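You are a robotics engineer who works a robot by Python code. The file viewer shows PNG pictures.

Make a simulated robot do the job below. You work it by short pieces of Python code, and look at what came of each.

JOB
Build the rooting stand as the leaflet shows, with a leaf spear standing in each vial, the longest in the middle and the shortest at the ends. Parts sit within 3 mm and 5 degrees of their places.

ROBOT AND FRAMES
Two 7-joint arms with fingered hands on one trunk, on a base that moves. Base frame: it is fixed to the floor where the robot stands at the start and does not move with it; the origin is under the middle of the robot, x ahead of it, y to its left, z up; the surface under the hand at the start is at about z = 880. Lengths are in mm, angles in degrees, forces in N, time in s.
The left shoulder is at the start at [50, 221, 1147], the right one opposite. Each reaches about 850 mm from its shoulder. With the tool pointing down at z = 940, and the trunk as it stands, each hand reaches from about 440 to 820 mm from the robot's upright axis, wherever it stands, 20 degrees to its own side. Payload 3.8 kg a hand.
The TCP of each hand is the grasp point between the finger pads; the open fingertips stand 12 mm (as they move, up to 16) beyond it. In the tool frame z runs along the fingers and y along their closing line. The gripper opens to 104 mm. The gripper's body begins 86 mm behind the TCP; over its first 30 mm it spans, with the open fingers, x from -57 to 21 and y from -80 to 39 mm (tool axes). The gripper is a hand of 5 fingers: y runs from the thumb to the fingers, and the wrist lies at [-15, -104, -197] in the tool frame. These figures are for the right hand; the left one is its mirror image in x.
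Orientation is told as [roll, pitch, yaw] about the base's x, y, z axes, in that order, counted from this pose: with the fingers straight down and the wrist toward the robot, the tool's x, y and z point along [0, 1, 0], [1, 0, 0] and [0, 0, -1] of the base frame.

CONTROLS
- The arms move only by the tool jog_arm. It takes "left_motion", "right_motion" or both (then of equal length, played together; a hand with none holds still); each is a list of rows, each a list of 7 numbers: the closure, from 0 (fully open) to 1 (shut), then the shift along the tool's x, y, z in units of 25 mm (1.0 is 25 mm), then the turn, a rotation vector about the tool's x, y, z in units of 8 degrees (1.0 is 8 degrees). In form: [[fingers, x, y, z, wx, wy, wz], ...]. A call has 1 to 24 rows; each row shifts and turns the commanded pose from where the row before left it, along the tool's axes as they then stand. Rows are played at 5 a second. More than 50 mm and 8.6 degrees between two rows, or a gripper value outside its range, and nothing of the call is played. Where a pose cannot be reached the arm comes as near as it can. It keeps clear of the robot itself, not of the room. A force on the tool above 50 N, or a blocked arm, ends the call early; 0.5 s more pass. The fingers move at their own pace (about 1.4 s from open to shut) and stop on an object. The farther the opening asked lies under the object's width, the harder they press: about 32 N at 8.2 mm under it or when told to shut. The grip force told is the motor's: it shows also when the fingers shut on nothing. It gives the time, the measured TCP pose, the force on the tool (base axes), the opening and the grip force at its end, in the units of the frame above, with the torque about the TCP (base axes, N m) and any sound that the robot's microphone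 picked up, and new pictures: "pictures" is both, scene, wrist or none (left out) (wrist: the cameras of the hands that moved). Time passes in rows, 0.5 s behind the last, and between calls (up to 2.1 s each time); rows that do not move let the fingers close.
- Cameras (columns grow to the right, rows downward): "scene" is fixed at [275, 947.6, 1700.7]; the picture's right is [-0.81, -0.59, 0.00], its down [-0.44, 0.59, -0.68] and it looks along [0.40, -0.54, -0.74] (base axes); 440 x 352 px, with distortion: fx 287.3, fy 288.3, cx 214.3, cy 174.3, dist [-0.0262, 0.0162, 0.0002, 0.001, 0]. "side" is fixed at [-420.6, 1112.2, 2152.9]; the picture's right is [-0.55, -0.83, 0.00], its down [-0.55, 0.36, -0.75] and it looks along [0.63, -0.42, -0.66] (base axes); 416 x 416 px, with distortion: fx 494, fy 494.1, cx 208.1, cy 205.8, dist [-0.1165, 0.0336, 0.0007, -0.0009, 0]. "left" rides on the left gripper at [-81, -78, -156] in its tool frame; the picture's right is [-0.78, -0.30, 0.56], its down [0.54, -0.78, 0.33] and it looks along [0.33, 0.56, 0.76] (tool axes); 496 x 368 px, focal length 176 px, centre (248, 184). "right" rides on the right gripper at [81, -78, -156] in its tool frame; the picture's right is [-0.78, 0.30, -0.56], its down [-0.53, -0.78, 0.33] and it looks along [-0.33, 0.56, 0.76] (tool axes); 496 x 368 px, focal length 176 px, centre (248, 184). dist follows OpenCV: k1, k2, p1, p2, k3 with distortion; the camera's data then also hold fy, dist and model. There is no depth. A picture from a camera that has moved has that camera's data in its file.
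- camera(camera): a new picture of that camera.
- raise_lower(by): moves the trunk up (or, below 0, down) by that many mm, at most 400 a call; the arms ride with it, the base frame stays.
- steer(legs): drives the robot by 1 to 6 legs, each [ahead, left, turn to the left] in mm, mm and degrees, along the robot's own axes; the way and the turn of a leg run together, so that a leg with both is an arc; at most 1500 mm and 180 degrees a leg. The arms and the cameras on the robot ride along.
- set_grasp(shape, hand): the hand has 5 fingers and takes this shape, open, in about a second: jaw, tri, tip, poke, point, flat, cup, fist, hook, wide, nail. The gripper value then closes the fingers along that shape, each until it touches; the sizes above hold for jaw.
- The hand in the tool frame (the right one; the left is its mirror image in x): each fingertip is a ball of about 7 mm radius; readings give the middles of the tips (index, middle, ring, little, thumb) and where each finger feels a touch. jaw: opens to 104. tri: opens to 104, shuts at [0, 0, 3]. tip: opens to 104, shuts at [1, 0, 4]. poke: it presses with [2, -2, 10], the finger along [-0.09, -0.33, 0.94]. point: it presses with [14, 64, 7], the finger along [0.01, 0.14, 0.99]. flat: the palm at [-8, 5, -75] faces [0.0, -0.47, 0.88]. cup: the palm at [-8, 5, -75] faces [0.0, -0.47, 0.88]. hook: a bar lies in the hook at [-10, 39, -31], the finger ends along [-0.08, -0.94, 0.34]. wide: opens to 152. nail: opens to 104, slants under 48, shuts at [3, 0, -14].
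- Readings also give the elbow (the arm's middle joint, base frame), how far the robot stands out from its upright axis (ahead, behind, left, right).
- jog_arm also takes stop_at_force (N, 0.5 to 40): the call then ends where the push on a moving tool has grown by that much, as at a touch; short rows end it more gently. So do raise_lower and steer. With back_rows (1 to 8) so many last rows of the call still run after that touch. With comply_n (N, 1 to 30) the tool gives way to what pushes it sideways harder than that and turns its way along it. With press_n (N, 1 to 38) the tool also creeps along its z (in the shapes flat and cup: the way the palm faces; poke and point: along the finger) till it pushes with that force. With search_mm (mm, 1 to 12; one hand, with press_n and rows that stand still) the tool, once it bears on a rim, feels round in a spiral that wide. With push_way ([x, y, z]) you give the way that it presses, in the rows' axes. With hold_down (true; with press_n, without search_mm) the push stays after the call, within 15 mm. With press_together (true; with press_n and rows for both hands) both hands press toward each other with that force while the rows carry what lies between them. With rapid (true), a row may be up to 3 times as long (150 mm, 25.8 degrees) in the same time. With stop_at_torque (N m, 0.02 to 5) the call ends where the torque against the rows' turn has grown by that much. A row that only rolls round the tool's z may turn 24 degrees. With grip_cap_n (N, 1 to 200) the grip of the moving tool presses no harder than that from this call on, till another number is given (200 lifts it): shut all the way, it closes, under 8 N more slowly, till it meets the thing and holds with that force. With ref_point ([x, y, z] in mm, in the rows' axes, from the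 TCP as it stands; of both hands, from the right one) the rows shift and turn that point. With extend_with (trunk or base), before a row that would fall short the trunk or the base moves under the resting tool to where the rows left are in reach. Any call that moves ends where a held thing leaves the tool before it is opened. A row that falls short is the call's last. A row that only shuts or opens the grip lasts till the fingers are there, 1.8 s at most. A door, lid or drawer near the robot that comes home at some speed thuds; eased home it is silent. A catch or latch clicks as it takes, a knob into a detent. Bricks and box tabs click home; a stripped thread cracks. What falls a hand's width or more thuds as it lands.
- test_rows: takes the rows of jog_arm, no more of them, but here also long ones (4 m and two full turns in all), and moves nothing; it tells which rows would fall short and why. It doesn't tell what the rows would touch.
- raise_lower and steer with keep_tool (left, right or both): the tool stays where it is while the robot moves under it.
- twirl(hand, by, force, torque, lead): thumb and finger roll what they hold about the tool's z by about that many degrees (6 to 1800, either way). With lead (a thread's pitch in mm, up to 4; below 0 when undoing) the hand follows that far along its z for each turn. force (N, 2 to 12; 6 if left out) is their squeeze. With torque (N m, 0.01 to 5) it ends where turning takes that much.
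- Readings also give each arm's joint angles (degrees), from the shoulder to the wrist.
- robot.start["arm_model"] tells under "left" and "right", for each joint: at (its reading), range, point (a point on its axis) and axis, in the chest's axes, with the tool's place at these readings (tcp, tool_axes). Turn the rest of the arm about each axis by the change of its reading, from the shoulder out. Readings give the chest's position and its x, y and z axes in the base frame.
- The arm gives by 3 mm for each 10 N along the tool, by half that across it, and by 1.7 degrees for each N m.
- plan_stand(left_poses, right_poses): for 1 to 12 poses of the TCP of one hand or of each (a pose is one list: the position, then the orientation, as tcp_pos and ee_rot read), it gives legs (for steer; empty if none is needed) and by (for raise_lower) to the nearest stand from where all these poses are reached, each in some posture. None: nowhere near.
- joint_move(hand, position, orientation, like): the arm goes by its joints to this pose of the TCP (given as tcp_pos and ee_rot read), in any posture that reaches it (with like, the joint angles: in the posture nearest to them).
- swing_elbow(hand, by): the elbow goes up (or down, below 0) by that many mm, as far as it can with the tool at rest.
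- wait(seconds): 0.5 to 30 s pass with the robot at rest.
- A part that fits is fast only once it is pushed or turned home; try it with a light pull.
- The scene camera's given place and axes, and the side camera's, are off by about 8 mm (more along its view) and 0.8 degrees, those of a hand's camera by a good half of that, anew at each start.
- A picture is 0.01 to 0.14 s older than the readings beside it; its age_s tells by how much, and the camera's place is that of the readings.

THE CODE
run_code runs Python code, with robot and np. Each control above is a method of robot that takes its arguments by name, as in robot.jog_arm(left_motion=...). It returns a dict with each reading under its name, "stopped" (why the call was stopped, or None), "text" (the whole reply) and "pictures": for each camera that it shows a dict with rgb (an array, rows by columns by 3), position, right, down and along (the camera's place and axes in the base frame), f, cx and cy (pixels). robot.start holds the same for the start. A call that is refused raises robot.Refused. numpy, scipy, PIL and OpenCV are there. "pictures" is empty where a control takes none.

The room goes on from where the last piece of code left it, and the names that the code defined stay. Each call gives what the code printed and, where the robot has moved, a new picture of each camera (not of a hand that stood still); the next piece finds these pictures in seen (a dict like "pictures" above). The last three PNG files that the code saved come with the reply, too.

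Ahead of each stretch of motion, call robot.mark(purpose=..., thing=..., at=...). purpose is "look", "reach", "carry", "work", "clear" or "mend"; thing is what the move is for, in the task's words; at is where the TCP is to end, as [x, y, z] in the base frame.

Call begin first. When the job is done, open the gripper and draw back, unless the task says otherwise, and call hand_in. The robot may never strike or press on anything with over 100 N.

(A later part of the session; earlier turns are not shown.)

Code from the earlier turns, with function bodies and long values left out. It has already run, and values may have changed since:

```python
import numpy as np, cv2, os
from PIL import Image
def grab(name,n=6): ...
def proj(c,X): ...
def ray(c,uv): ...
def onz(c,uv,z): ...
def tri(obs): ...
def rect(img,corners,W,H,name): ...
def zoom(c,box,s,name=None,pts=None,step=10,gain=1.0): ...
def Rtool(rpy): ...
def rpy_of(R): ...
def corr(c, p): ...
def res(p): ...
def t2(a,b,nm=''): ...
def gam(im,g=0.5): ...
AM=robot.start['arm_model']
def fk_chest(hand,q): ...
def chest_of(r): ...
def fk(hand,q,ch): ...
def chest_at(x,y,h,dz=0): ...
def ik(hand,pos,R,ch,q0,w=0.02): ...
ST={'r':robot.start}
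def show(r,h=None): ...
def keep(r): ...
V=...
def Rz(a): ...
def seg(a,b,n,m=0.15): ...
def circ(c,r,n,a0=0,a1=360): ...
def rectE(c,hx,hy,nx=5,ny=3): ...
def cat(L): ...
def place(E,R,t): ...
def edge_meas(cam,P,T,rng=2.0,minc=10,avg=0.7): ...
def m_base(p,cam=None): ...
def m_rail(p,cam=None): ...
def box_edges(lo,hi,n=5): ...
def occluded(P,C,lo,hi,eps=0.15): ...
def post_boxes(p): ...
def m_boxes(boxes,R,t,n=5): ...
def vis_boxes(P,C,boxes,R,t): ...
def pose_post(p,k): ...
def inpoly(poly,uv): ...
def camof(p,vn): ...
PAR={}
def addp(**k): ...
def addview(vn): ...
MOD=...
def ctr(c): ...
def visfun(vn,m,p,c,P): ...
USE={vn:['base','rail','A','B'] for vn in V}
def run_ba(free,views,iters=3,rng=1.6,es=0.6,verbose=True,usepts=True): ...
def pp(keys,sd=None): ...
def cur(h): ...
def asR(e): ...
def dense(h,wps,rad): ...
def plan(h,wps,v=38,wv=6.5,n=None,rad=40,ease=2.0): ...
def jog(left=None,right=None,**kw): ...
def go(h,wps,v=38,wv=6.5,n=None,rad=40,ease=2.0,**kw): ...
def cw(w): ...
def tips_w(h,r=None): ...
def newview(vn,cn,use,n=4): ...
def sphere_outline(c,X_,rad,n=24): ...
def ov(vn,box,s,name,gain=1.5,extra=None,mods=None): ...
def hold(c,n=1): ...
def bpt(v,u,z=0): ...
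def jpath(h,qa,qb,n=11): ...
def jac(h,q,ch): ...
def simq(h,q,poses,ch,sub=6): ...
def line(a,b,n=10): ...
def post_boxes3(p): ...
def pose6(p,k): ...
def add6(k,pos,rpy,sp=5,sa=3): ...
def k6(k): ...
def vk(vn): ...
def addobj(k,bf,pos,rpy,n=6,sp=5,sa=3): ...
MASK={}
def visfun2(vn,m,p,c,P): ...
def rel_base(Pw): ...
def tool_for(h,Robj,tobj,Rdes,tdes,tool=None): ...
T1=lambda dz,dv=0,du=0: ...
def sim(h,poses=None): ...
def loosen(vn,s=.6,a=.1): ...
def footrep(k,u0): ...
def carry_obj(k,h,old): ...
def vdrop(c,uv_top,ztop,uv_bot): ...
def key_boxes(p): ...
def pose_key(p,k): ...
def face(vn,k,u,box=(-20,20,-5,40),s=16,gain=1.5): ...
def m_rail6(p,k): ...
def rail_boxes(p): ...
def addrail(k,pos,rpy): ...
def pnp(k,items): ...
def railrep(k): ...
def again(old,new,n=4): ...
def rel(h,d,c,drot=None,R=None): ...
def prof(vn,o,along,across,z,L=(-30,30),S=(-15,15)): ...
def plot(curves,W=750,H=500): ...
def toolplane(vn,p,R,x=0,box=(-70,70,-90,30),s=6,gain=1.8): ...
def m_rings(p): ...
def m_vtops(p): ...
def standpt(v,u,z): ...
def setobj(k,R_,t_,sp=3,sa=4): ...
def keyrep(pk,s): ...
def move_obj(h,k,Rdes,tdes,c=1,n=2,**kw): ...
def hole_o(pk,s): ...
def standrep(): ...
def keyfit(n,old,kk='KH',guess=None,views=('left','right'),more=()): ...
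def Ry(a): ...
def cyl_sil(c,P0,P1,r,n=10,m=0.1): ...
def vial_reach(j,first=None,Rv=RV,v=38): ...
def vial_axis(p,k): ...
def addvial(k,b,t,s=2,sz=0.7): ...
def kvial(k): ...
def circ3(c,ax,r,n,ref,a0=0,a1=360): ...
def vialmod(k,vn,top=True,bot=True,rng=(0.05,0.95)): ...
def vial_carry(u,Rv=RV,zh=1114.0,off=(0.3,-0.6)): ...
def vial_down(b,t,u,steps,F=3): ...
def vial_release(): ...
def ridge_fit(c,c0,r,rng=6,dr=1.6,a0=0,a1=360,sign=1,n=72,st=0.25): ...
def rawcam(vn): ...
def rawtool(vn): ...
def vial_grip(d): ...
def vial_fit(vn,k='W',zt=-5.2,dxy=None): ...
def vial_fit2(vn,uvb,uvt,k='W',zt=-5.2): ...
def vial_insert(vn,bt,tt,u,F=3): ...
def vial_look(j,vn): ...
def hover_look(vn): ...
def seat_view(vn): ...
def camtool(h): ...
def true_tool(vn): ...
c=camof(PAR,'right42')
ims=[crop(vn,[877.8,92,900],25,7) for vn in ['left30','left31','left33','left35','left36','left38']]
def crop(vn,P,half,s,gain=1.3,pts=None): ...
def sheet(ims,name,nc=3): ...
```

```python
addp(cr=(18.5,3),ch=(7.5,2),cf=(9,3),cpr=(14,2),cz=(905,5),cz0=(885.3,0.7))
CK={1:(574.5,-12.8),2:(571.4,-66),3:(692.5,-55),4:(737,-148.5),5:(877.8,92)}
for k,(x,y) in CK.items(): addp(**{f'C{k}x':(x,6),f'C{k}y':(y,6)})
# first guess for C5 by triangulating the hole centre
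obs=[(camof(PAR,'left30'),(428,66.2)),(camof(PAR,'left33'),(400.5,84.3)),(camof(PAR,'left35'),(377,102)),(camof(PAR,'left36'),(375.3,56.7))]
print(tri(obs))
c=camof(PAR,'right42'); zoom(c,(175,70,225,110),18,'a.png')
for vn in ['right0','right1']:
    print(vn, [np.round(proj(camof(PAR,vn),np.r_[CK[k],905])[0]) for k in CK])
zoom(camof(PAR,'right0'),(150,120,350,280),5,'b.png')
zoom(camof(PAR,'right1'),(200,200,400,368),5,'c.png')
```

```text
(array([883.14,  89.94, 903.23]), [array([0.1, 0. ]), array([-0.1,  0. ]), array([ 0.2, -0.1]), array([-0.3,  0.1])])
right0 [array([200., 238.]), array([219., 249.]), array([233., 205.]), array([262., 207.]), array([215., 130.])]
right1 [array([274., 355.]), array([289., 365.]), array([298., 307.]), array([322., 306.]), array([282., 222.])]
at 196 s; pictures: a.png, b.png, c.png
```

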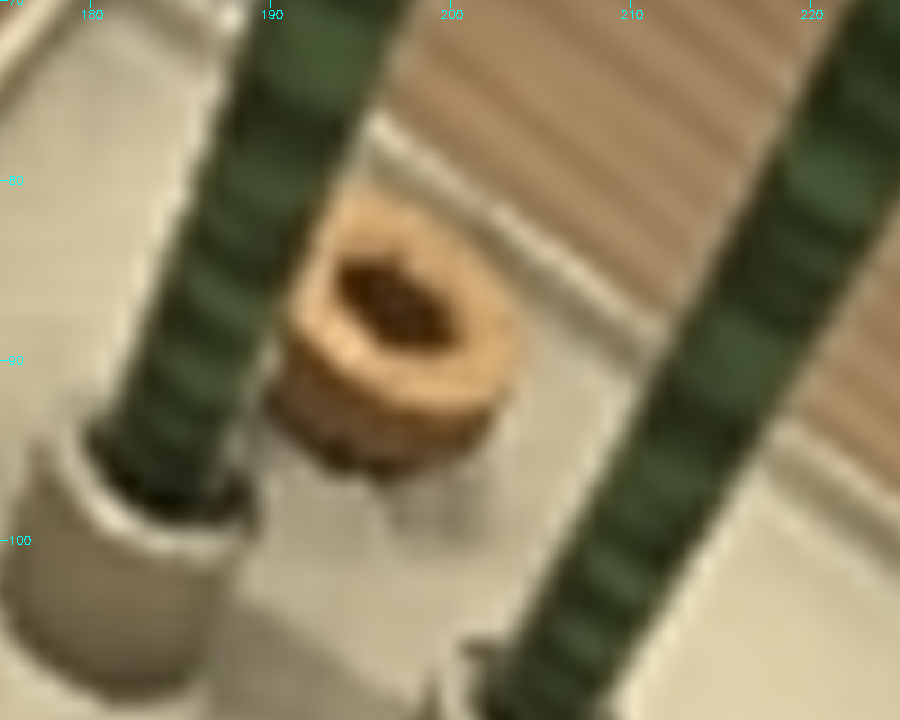

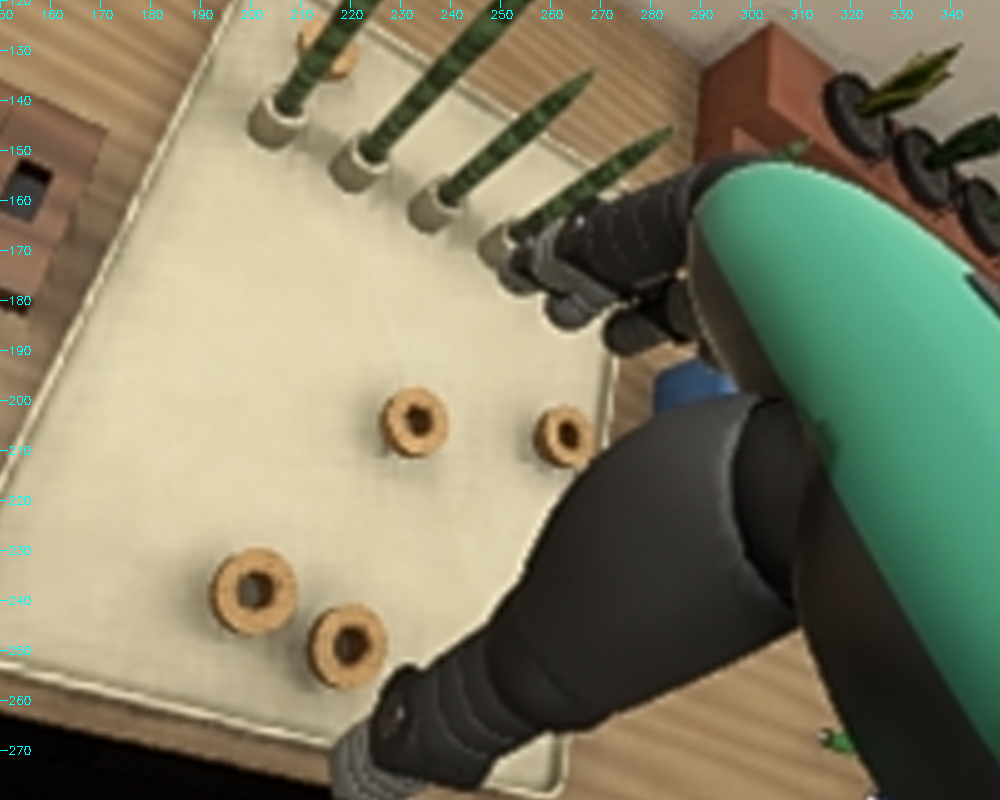

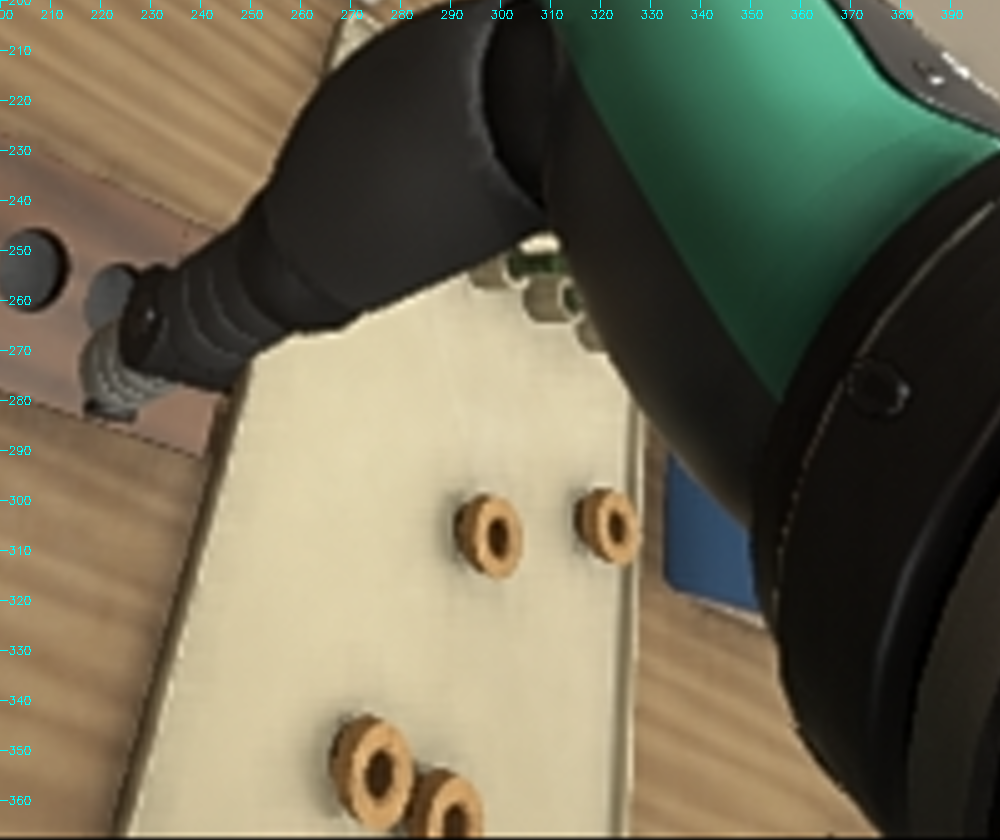

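```python
C0,C1_,C42=camof(PAR,'right0'),camof(PAR,'right1'),camof(PAR,'right42')
H={1:[(C0,(201,238.2)),(C1_,(276,354.3)),(C42,(163.3,204.5))],2:[(C0,(219.6,249.2)),(C42,(188.2,221.2))],3:[(C0,(233.5,204.2)),(C1_,(299.3,307.2)),(C42,(211.7,171.3))],4:[(C0,(263.3,207.1)),(C1_,(323.2,305.2)),(C42,(250.7,180.2))],5:obs+[(C42,(197,86.8))]}
for k in H:
    X,res=tri(H[k]); print(k,np.round(X,1),res); 
    X=np.array(onz(*H[k][-1],903.3)).ravel() if k<5 else X; print('   ',np.round(X,1)); addp(**{f'C{k}x':(X[0],3),f'C{k}y':(X[1],3)})
addp(cz=(903.3,1.5))
def corkmod(k,vn,parts='thfp'):
    cp=camof(PAR,vn)['position']; up=np.array([0,0,1.])
    def f(p):
        t=np.array([p[f'C{k}x'],p[f'C{k}y'],p.get(f'C{k}z',p['cz'])]); d=cp-t; L=[]
        if 't' in parts: L.append(circ3(t,up,p['cr'],32,d))
        if 'h' in parts: L.append(circ3(t,up,p['ch'],12,d,-90,90))
        if 'f' in parts: L.append(circ3(t-up*p['cf'],up,p['cr'],12,d,-70,70))
        if 'p' in parts: L.append(circ3(t-up*(p['cz']-p['cz0']),up,p['cpr'],8,d,-35,35))
        return cat(L)
    MOD[f'C{k}@{vn}']=f; return f'C{k}@{vn}'
sheet([crop(vn,[883,90,900],20,8,pts=MOD[corkmod(5,vn)](PAR)[0]) for vn in ['left30','left31','left33','left35','left36','right42']],'b.png')
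```

```text
1 [575.4 -13.5 908.4] [array([ 0.2, -0.2]), array([-0.4,  0.5]), array([ 0.4, -0.3])]
    [576.2 -13.2 903.3]
2 [572.  -67.6 905.2] [array([-0. ,  0.1]), array([ 0.1, -0.1])]
    [572.3 -67.8 903.3]
3 [693.3 -55.5 907.9] [array([ 0. , -0.1]), array([-0.1,  0.1]), array([ 0.1, -0.1])]
    [696.  -55.9 903.3]
4 [ 739.3 -150.9  907.9] [array([ 0.4, -0.1]), array([-0.3,  0.1]), array([-0.1, -0.1])]
    [ 743.  -153.3  903.3]
5 [880.5  91.4 906.7] [array([ 0.4, -0.3]), array([-0.1, -0.1]), array([-0. , -0.1]), array([-0.5, -0.4]), array([-0.3,  0.4])]
    [880.5  91.4 906.7]
at 196 s; pictures: b.png
```

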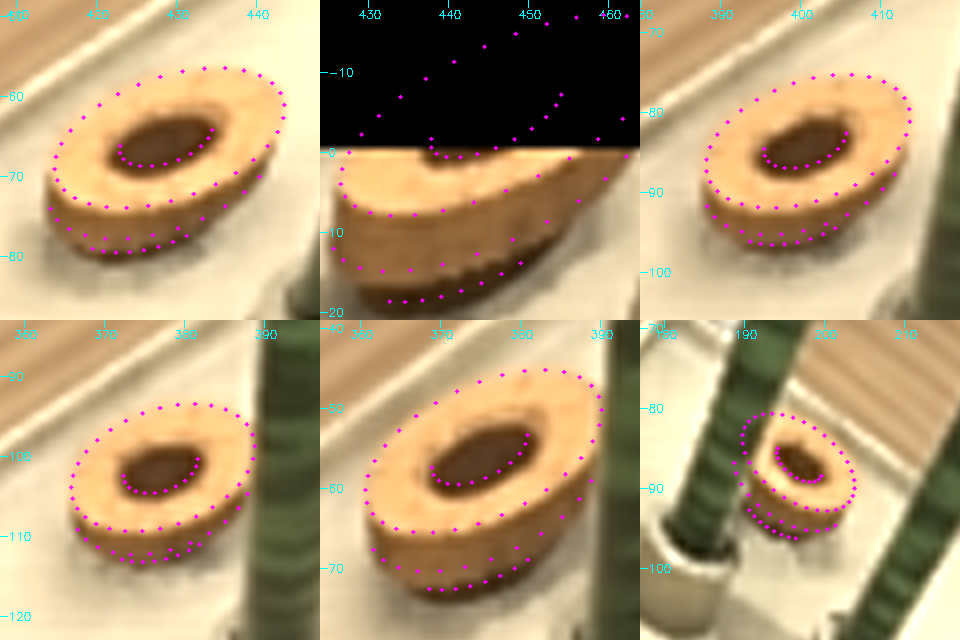

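```python
addp(cz=(907,2),ch=(8.5,1),cf=(10,2),C5x=(880.5,3),C5y=(91.4,3),C1x=(575.4,3),C1y=(-13.4,3),C2x=(572,3),C2y=(-67.4,3),C3x=(693.6,3),C3y=(-55.6,3),C4x=(739.8,3),C4y=(-151,3))
add={'left30':[5],'left33':[5],'left35':[5],'left36':[5],'left31':[5],'right42':[1,2,3,5],'right0':[1,2,3,4],'right1':[1,3,4],'left41':[3]}
sav={vn:list(USE[vn]) for vn in add}
for vn,ks in add.items():
    USE[vn]=[m for m in USE[vn] if '@' not in m]+[corkmod(k,vn,'thfp' if k==5 else 'tf') for k in ks]
MASK['right0']=[[(0,0),(1,0),(1,1)]]; MASK['right1']=[[(0,0),(1,0),(1,1)]]
for vn in ('right0','right1'): USE[vn]=[m for m in USE[vn] if '@' in m]
free=['cr','ch','cf','cpr','cz']+[f'C{k}{a}' for k in CK for a in 'xy']+sum([vk(v) for v in add if v not in('right0','right1')],[])
sd=run_ba(free,list(add),iters=4,rng=1.2,usepts=False)
print({k:(round(PAR[k],2),round(float(sd[k]),2)) for k in free[:15]})
for vn in ('right0','right1'): USE[vn]=sav[vn]
sheet([crop(vn,[883,90,900],20,8,pts=MOD[corkmod(5,vn)](PAR)[0]) for vn in ['left30','left31','left33','left35','left36','right42']],'b.png')
sheet([crop(vn,[PAR[f'C{k}x'],PAR[f'C{k}y'],903],16,10,pts=MOD[corkmod(k,vn)](PAR)[0],gain=1.1) for vn,k in [('right42',1),('right42',2),('right42',3),('right42',4),('right1',1),('left41',3)]],'a.png')
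```

```text
left30 RH 158 med|r| px 0.13; left30 base 11 med|r| px 0.38; left30 bout 36 med|r| px 0.07; left30 KR 52 med|r| px 0.39; left30 C5@left30 64 med|r| px 0.14; left33 RH 141 med|r| px 0.16; left33 base 12 med|r| px 0.33; left33 bout 36 med|r| px 0.14; left33 KR 56 med|r| px 0.62; left33 C5@left33 64 med|r| px 0.15; left35 RH 121 med|r| px 0.14; left35 base 9 med|r| px 0.31; left35 bout 37 med|r| px 0.1; left35 KR 65 med|r| px 0.48; left35 C5@left35 63 med|r| px 0.17; left36 RH 109 med|r| px 0.23; left36 base 16 med|r| px 0.37; left36 bout 35 med|r| px 0.19; left36 KR 41 med|r| px 0.64; left36 P1s 46 med|r| px 0.17; left36 C5@left36 64 med|r| px 0.21; left31 RH 127 med|r| px 0.11; left31 base 29 med|r| px 0.34; left31 bout 25 med|r| px 0.18; left31 C5@left31 30 med|r| px 0.17; right42 RH 40 med|r| px 0.39; right42 P1s 58 med|r| px 0.18; right42 base 38 med|r| px 0.27; right42 KR 65 med|r| px 0.19; right42 bout 23 med|r| px 0.13; right42 C1@right42 44 med|r| px 0.13; right42 C2@right42 44 med|r| px 0.12; right42 C3@right42 44 med|r| px 0.17; right42 C5@right42 61 med|r| px 0.19; right0 C1@right0 44 med|r| px 0.12; right0 C2@right0 44 med|r| px 0.09; right0 C3@right0 44 med|r| px 0.11; right0 C4@right0 43 med|r| px 0.13; right1 C1@right1 40 med|r| px 0.29; right1 C3@right1 44 med|r| px 0.41; right1 C4@right1 43 med|r| px 0.14; left41 RH 116 med|r| px 0.29; left41 base 10 med|r| px 0.53; left41 bout 43 med|r| px 0.1; left41 KR 72 med|r| px 0.58; left41 C3@left41 23 med|r| px 0.08; 
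{'cr': (np.float64(18.88), 0.07), 'ch': (np.float64(9.39), 0.19), 'cf': (np.float64(11.48), 0.23), 'cpr': (np.float64(13.35), 0.89), 'cz': (np.float64(907.38), 0.95), 'C1x': (np.float64(575.52), 0.19), 'C1y': (np.float64(-14.19), 0.21), 'C2x': (np.float64(572.2), 0.24), 'C2y': (np.float64(-67.89), 0.25), 'C3x': (np.float64(694.07), 0.23), 'C3y': (np.float64(-56.62), 0.25), 'C4x': (np.float64(739.07), 0.37), 'C4y': (np.float64(-151.04), 0.4), 'C5x': (np.float64(880.44), 0.27), 'C5y': (np.float64(91.19), 0.21)}
at 196 s; pictures: b.png, a.png
```

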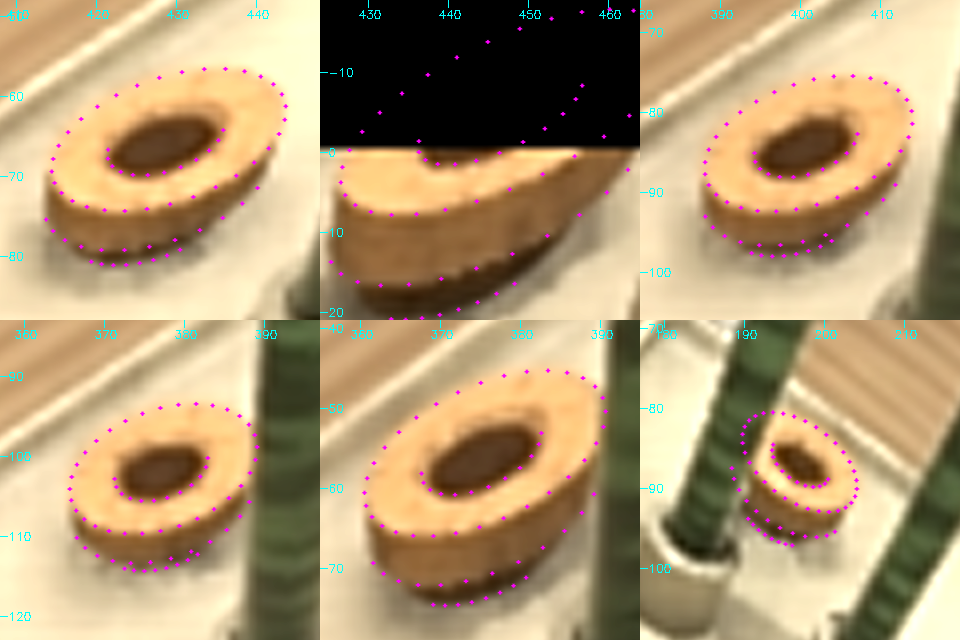

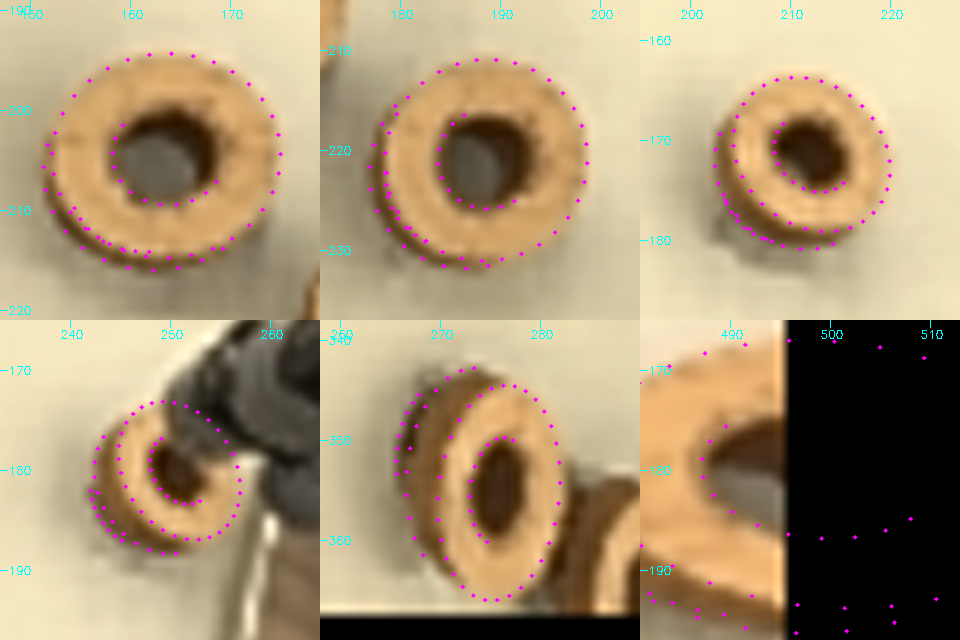

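```python
for h in AM: print(h,AM[h]['range'],AM[h]['at'])
print(ST['r']['right_joint angles'],ST['r']['right_elbow'],chest_of(ST['r']))
print(AM['right'])
zoom(V['left41'][1],(310,0,496,180),5.5,'a.png',gain=1.4)
```

```text
left [[-66.0, 170.0], [-23.0, 147.0], [-147.0, 147.0], [2.0, 144.0], [-164.0, 164.0], [-115.0, 115.0], [-172.0, 172.0]] [19.28, 83.74, 31.25, 116.27, 87.26, -97.23, 23.04]
right [[-66.0, 170.0], [-23.0, 147.0], [-147.0, 147.0], [2.0, 144.0], [-164.0, 164.0], [-115.0, 115.0], [-172.0, 172.0]] [108.32, 13.29, -67.14, 81.48, -118.58, 100.59, -119.82]
[92.1, 104.1, -55.1, 131.5, -90.6, 80.0, -144.2] [202.6, -284.3, 1165.2] (array([ 132.5,  223.2, 1147.9]), array([[ 0.98, -0.14,  0.14],
       [ 0.14,  0.99,  0.02],
       [-0.15,  0.  ,  0.99]]))
{'at': [108.32, 13.29, -67.14, 81.48, -118.58, 100.59, -119.82], 'range': [[-66.0, 170.0], [-23.0, 147.0], [-147.0, 147.0], [2.0, 144.0], [-164.0, 164.0], [-115.0, 115.0], [-172.0, 172.0]], 'point': [[39.7, -152.2, 0.2], [39.7, -221.2, 0.2], [120.6, -241.4, 27.0], [311.8, -261.9, 102.5], [361.0, -183.0, 159.5], [409.0, 7.2, 265.7], [447.9, 7.2, 226.8]], 'axis': [[0.0, -1.0, -0.0001], [0.3145, 0.0001, -0.9492], [0.9238, -0.2299, 0.3061], [-0.3746, -0.3782, 0.8465], [0.2149, 0.8527, 0.4761], [-0.6129, 0.4973, -0.6141], [0.708, 0.0004, -0.7063]], 'slides': [False, False, False, False, False, False, False], 'tcp': [540.1, 22.3, 85.0], 'tool_axes': [[-0.0002, 1.0, 0.0003], [0.9901, 0.0001, 0.1404], [0.1404, 0.0004, -0.9901]]}
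at 196 s; pictures: a.png
```

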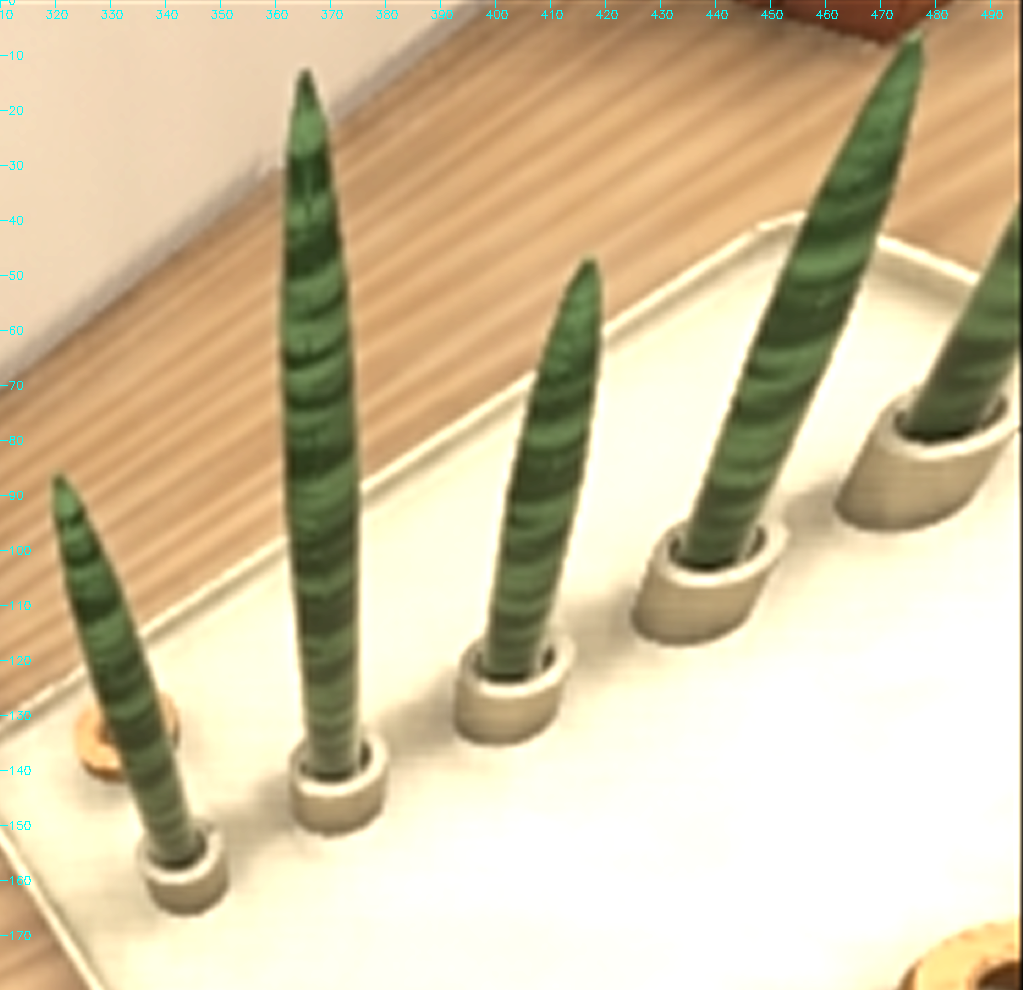

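```python
TIP={1:[('left41',(320.3,86.2)),('right42',(214.3,16))],2:[('left41',(365.4,12.3)),('right42',(256.7,16.5))],3:[('left41',(417.5,46.4)),('right42',(254.5,81))],4:[('left41',(476.6,5.5)),('right42',(275,98.5))]}
zoom(V['right42'][1],(165,5,320,160),6.5,'a.png',gain=1.3)
zoom(V['left38'][1],(340,0,496,160),6.5,'b.png',gain=1.3)
```

```text
at 196 s; pictures: a.png, b.png
```

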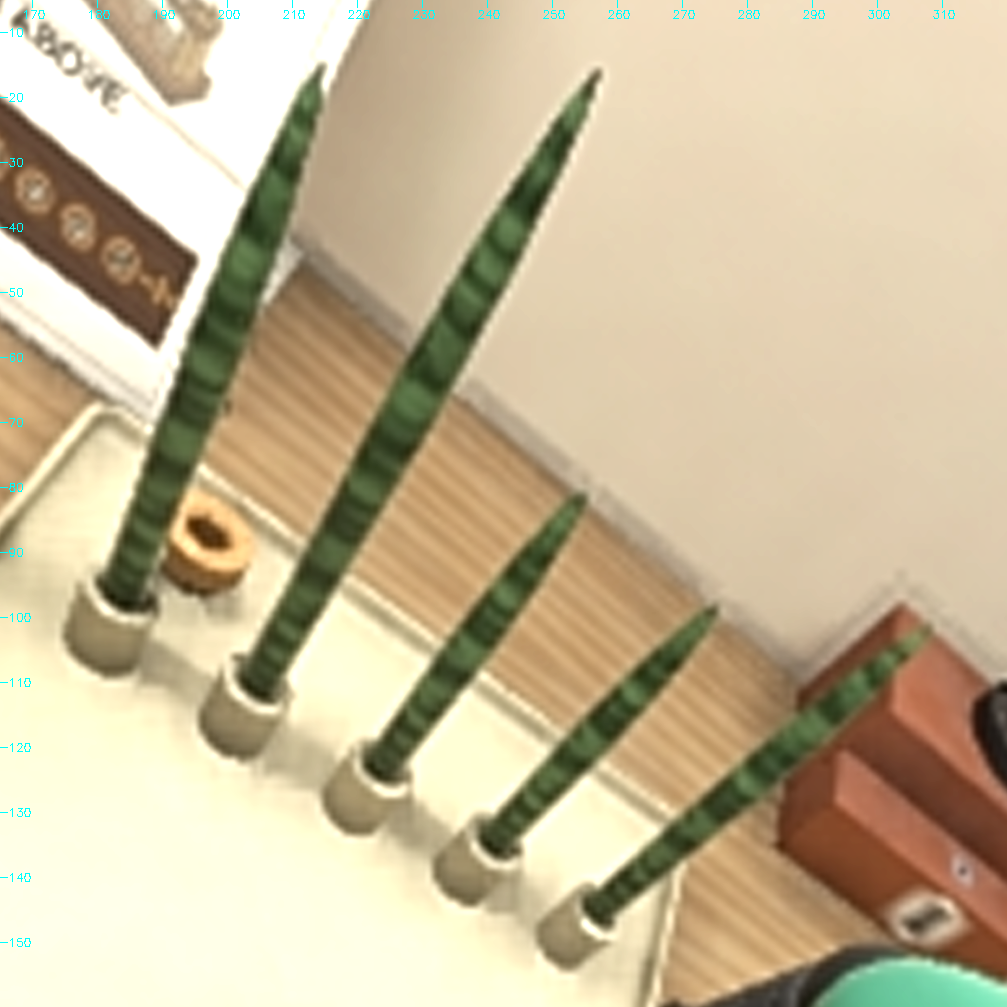

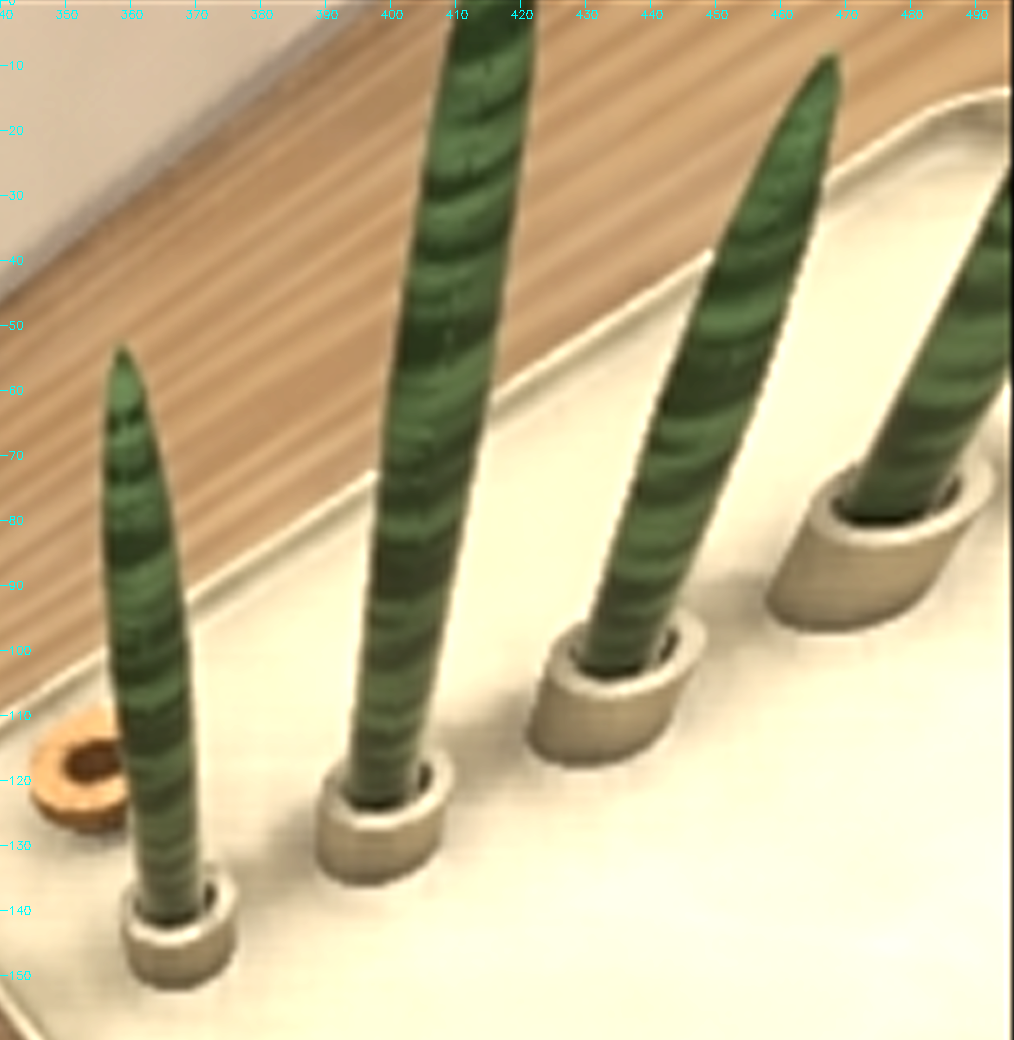

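```python
TIP={1:[('left41',(320.3,86.2)),('right42',(214.7,14.8)),('left38',(358.7,53))],2:[('left41',(365.4,12.3)),('right42',(257.2,15.6))],3:[('left41',(417.5,46.4)),('right42',(255,80.8)),('left38',(468.3,8.2))],4:[('left41',(476.6,5.5)),('right42',(275.3,98.3))]}
SP0={5:np.array([845.6,-119,1096.])}
for k in TIP:
    X,res=tri([(camof(PAR,v),u) for v,u in TIP[k]]); print(k,np.round(X,1),res); SP0[k]=X
KN=np.array([0,8,16,28,45,70,100,140,260.])
for k in range(1,6):
    X=SP0[k]; addp(**{f'S{k}tx':(X[0],2),f'S{k}ty':(X[1],2),f'S{k}tz':(X[2],0.7),f'S{k}bx':(X[0],4),f'S{k}by':(X[1],4),f'S{k}bz':(886,1)})
CLS={1:'m',2:'l',3:'s',4:'s',5:'m'}
for cl in 'sml':
    for i,r_ in enumerate([0.8,2.2,3.2,4.3,5.3,6.0,6.3,6.4,6.4]): addp(**{f'r{cl}{i}':(r_,1.0)})
def spear_axis(p,k): return np.array([p[f'S{k}b{a}'] for a in 'xyz']),np.array([p[f'S{k}t{a}'] for a in 'xyz'])
def spear_r(p,k,s): return np.interp(s,KN,[p[f'r{CLS[k]}{i}'] for i in range(len(KN))])
def spearmod(k,vn,s0=3,s1=None,n=40):
    cp=camof(PAR,vn)['position']; b0,t0=spear_axis(PAR,k); s1=s1 or np.linalg.norm(t0-b0)-32; S=np.linspace(s0,s1,n)
    def f(p):
        b,t=spear_axis(p,k); ax=(b-t)/np.linalg.norm(b-t); e=np.cross(ax,cp-t); e/=np.linalg.norm(e); r_=spear_r(p,k,S)[:,None]; Q=t+ax*S[:,None]
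        return np.vstack([Q+e*r_,Q-e*r_]),np.tile(ax,(2*n,1))
    MOD[f'S{k}@{vn}']=f; return f'S{k}@{vn}'
add={'left41':[1,2,3,4,5],'left38':[1,2,3,4],'left35':[1,2,3],'left42':[1,2,3],'right42':[1,2,3,4,5],'left39':[1,2,3]}
for vn,ks in add.items(): USE[vn]=[m for m in USE[vn] if not m.startswith('S')]+[spearmod(k,vn) for k in ks]
free=[f'S{k}{a}' for k in range(1,6) for a in('tx','ty','bx','by')]+[f'r{cl}{i}' for cl in 'sml' for i in range(len(KN))]+sum([vk(v) for v in add],[])
sd=run_ba(free,list(add),iters=4,rng=2.0,usepts=False,verbose=False)
for k in range(1,6): print(k,np.round(spear_axis(PAR,k),1).tolist(),[round(float(sd[f'S{k}{a}']),2) for a in('tx','ty','bx','by')])
for cl in 'sml': print(cl,[round(PAR[f'r{cl}{i}'],2) for i in range(len(KN))])
ov('left41',(310,0,496,180),5.5,'a.png'); ov('right42',(165,5,320,160),6.5,'b.png')
```

```text
1 [ 817.4   94.1 1093.8] [array([-0.1, -0.2]), array([-0.3,  0.1]), array([ 0.2, -0.3])]
2 [ 825.3   39.5 1135. ] [array([ 0.1, -0.5]), array([-0.2,  0.1])]
3 [ 834.   -14.8 1053.9] [array([-0.5,  0.5]), array([-0.2,  0.2]), array([ 0.8, -1.2])]
4 [ 843.1  -69.6 1054. ] [array([-0.4,  0.7]), array([ 0.2, -0.1])]
1 [[815.8, 94.2, 886.0], [817.5, 94.2, 1093.8]] [0.45, 0.14, 0.57, 0.18]
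2 [[825.4, 39.9, 886.0], [826.1, 39.8, 1135.0]] [0.52, 0.23, 0.55, 0.26]
3 [[833.8, -14.3, 886.0], [834.1, -14.6, 1053.9]] [0.5, 0.31, 0.64, 0.43]
4 [[842.0, -68.5, 886.0], [842.3, -69.0, 1054.0]] [0.59, 0.41, 0.78, 0.6]
5 [[852.4, -123.5, 886.0], [846.0, -122.0, 1096.0]] [1.67, 0.65, 0.99, 0.72]
s [np.float64(0.85), np.float64(3.19), np.float64(4.14), np.float64(5.54), np.float64(6.71), np.float64(7.6), np.float64(7.59), np.float64(6.84), np.float64(6.4)]
m [np.float64(0.53), np.float64(2.87), np.float64(3.54), np.float64(5.05), np.float64(6.19), np.float64(7.27), np.float64(7.52), np.float64(7.19), np.float64(6.11)]
l [np.float64(0.53), np.float64(2.29), np.float64(3.37), np.float64(4.24), np.float64(5.83), np.float64(6.69), np.float64(7.62), np.float64(7.54), np.float64(7.26)]
at 196 s; pictures: a.png, b.png
```

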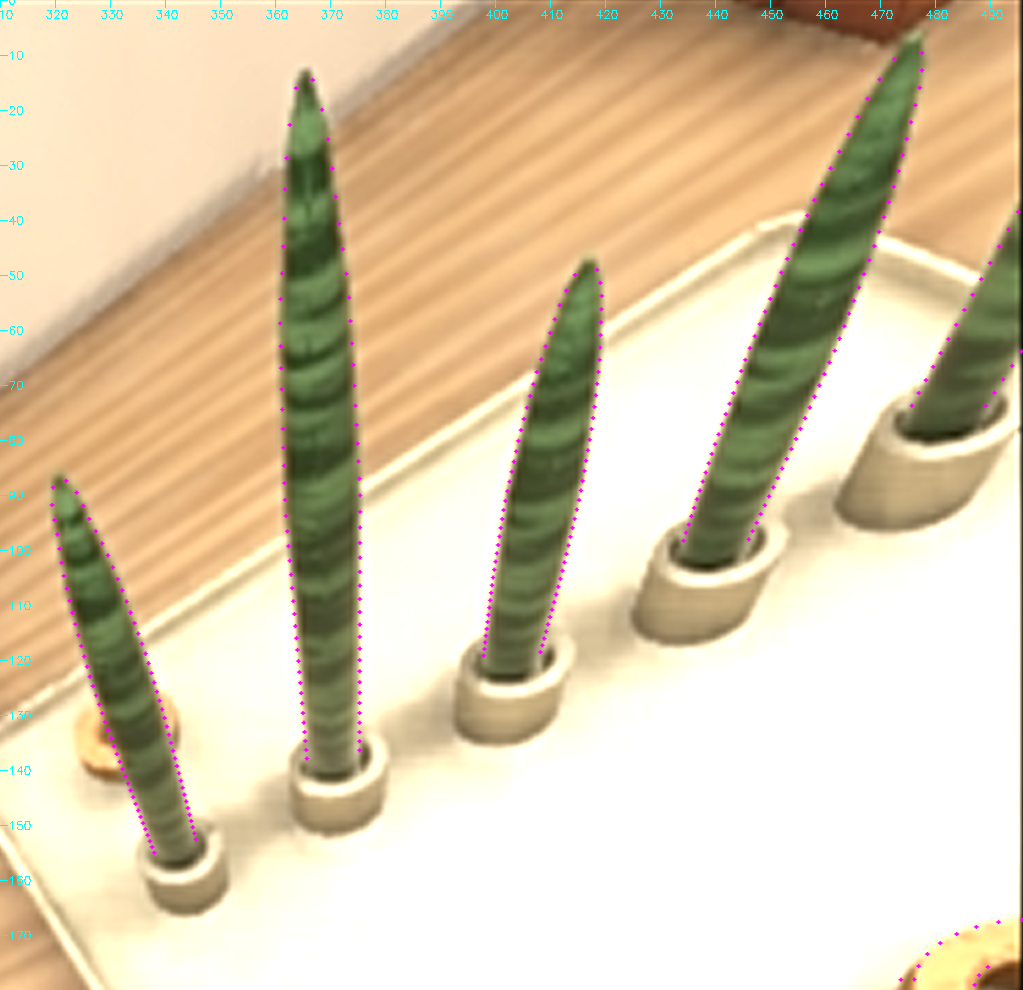

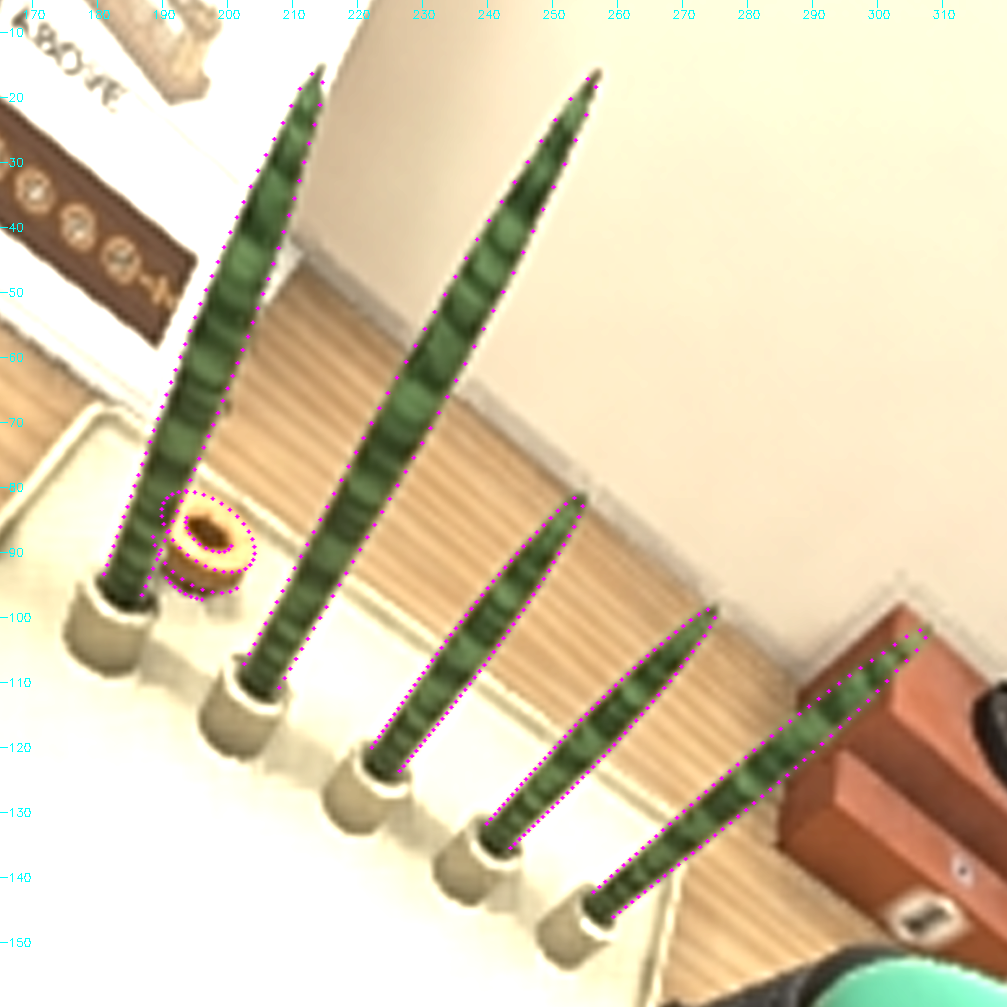

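```python
zoom(V['left41'][1],(110,0,330,190),4.5,'a.png',gain=1.0)
zoom(V['left38'][1],(115,0,335,190),4.5,'b.png',gain=1.0)
c=grab('scene',6); V['scene42']=('scene',c,1); USE['scene42']=[]
zoom(c,(190,40,340,160),7,'c.png',gain=1.3)
```

```text
at 196 s; pictures: a.png, b.png, c.png
```

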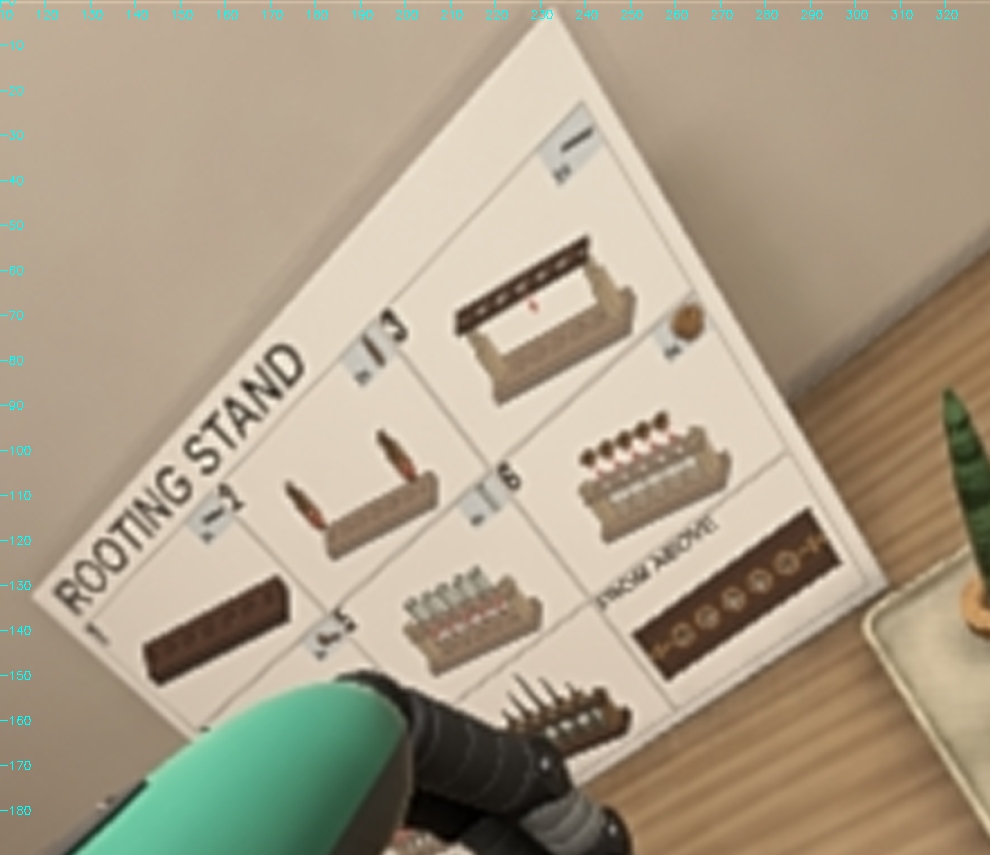

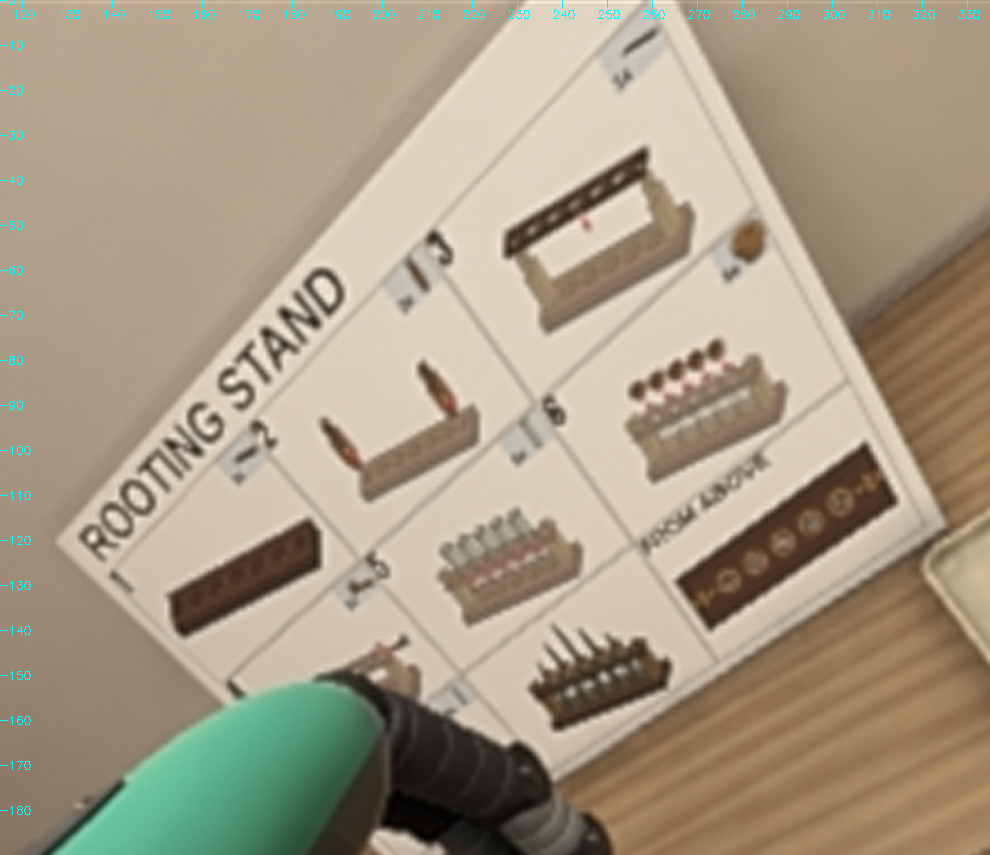

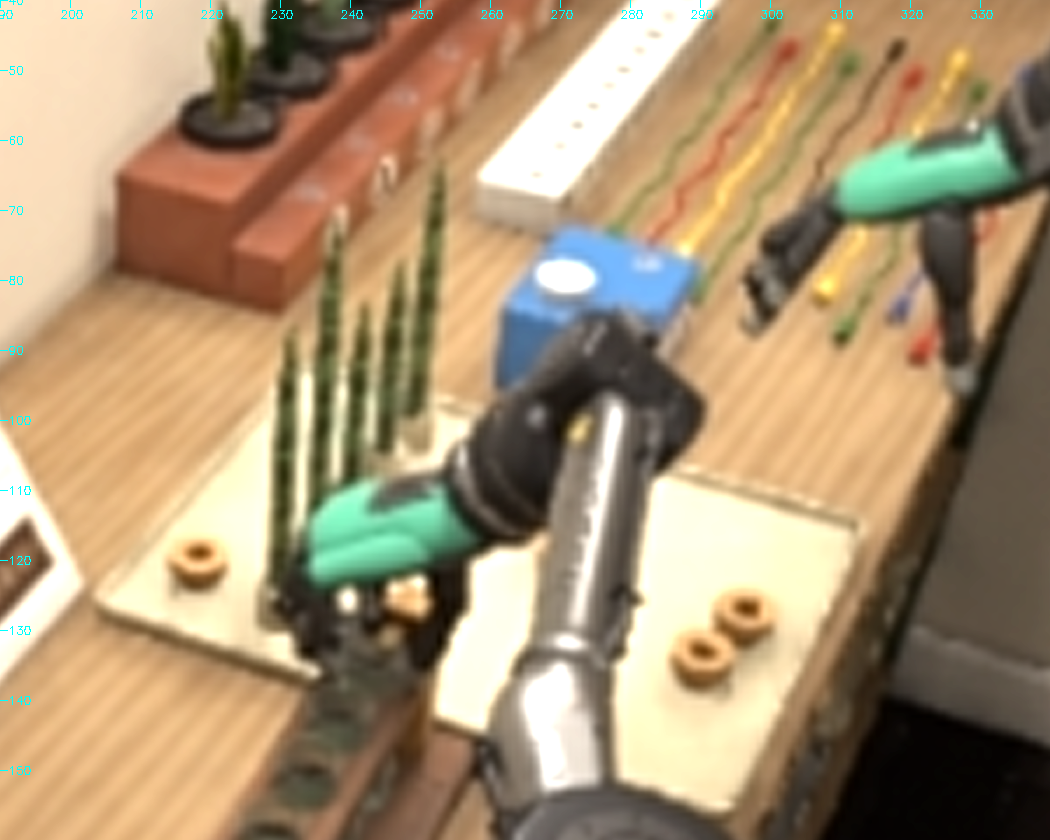

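```python
cs=camof(PAR,'scene42'); c41=camof(PAR,'left41'); c38=camof(PAR,'left38')
print('leaflet BR',tri([(c41,(307.5,130)),(c38,(325.3,116.3)),(cs,(201.8,123.7))]))
print('leaflet TR',tri([(c41,(232.8,1)),(cs,(168.3,61.5))]))
print('leaflet TL',tri([(c41,(117,133)),(c38,(127.5,120)),(cs,(97,118))]))
for uv in [(203.8,126.2),(312.7,114.5),(295,156),(232,92)]: print('tray',np.round(onz(cs,uv,892)))
for uv in [(270.5,72.5),(289.5,77),(261.3,84)]: print('box top',[np.round(onz(cs,uv,z)).tolist() for z in (930,945)])
zoom(V['right42'][1],(240,130,340,230),8,'a.png',gain=1.3)
c=grab('side',6); V['side42']=('side',c,1); USE['side42']=[]; zoom(c,(200,110,400,250),5,'b.png',gain=1.5)
```

```text
leaflet BR (array([938.41, 137.72, 883.63]), [array([ 0. , -0.2]), array([-0.1,  0.1]), array([0.1, 0.1])])
leaflet TR (array([1084.55,  159.99, 1144.34]), [array([-0., -0.]), array([0., 0.])])
leaflet TL (array([1018.83,  569.11, 1142.67]), [array([0.7, 0. ]), array([-0.1,  0.9]), array([-0.3, -0.8])])
tray [914. 155. 892.]
tray [ 557. -219.  892.]
tray [503.  87. 892.]
tray [ 968. -152.  892.]
box top [[876.0, -381.0, 930.0], [864.0, -355.0, 945.0]]
box top [[774.0, -399.0, 930.0], [764.0, -373.0, 945.0]]
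box top [[857.0, -250.0, 930.0], [846.0, -226.0, 945.0]]
at 196 s; pictures: a.png, b.png
```

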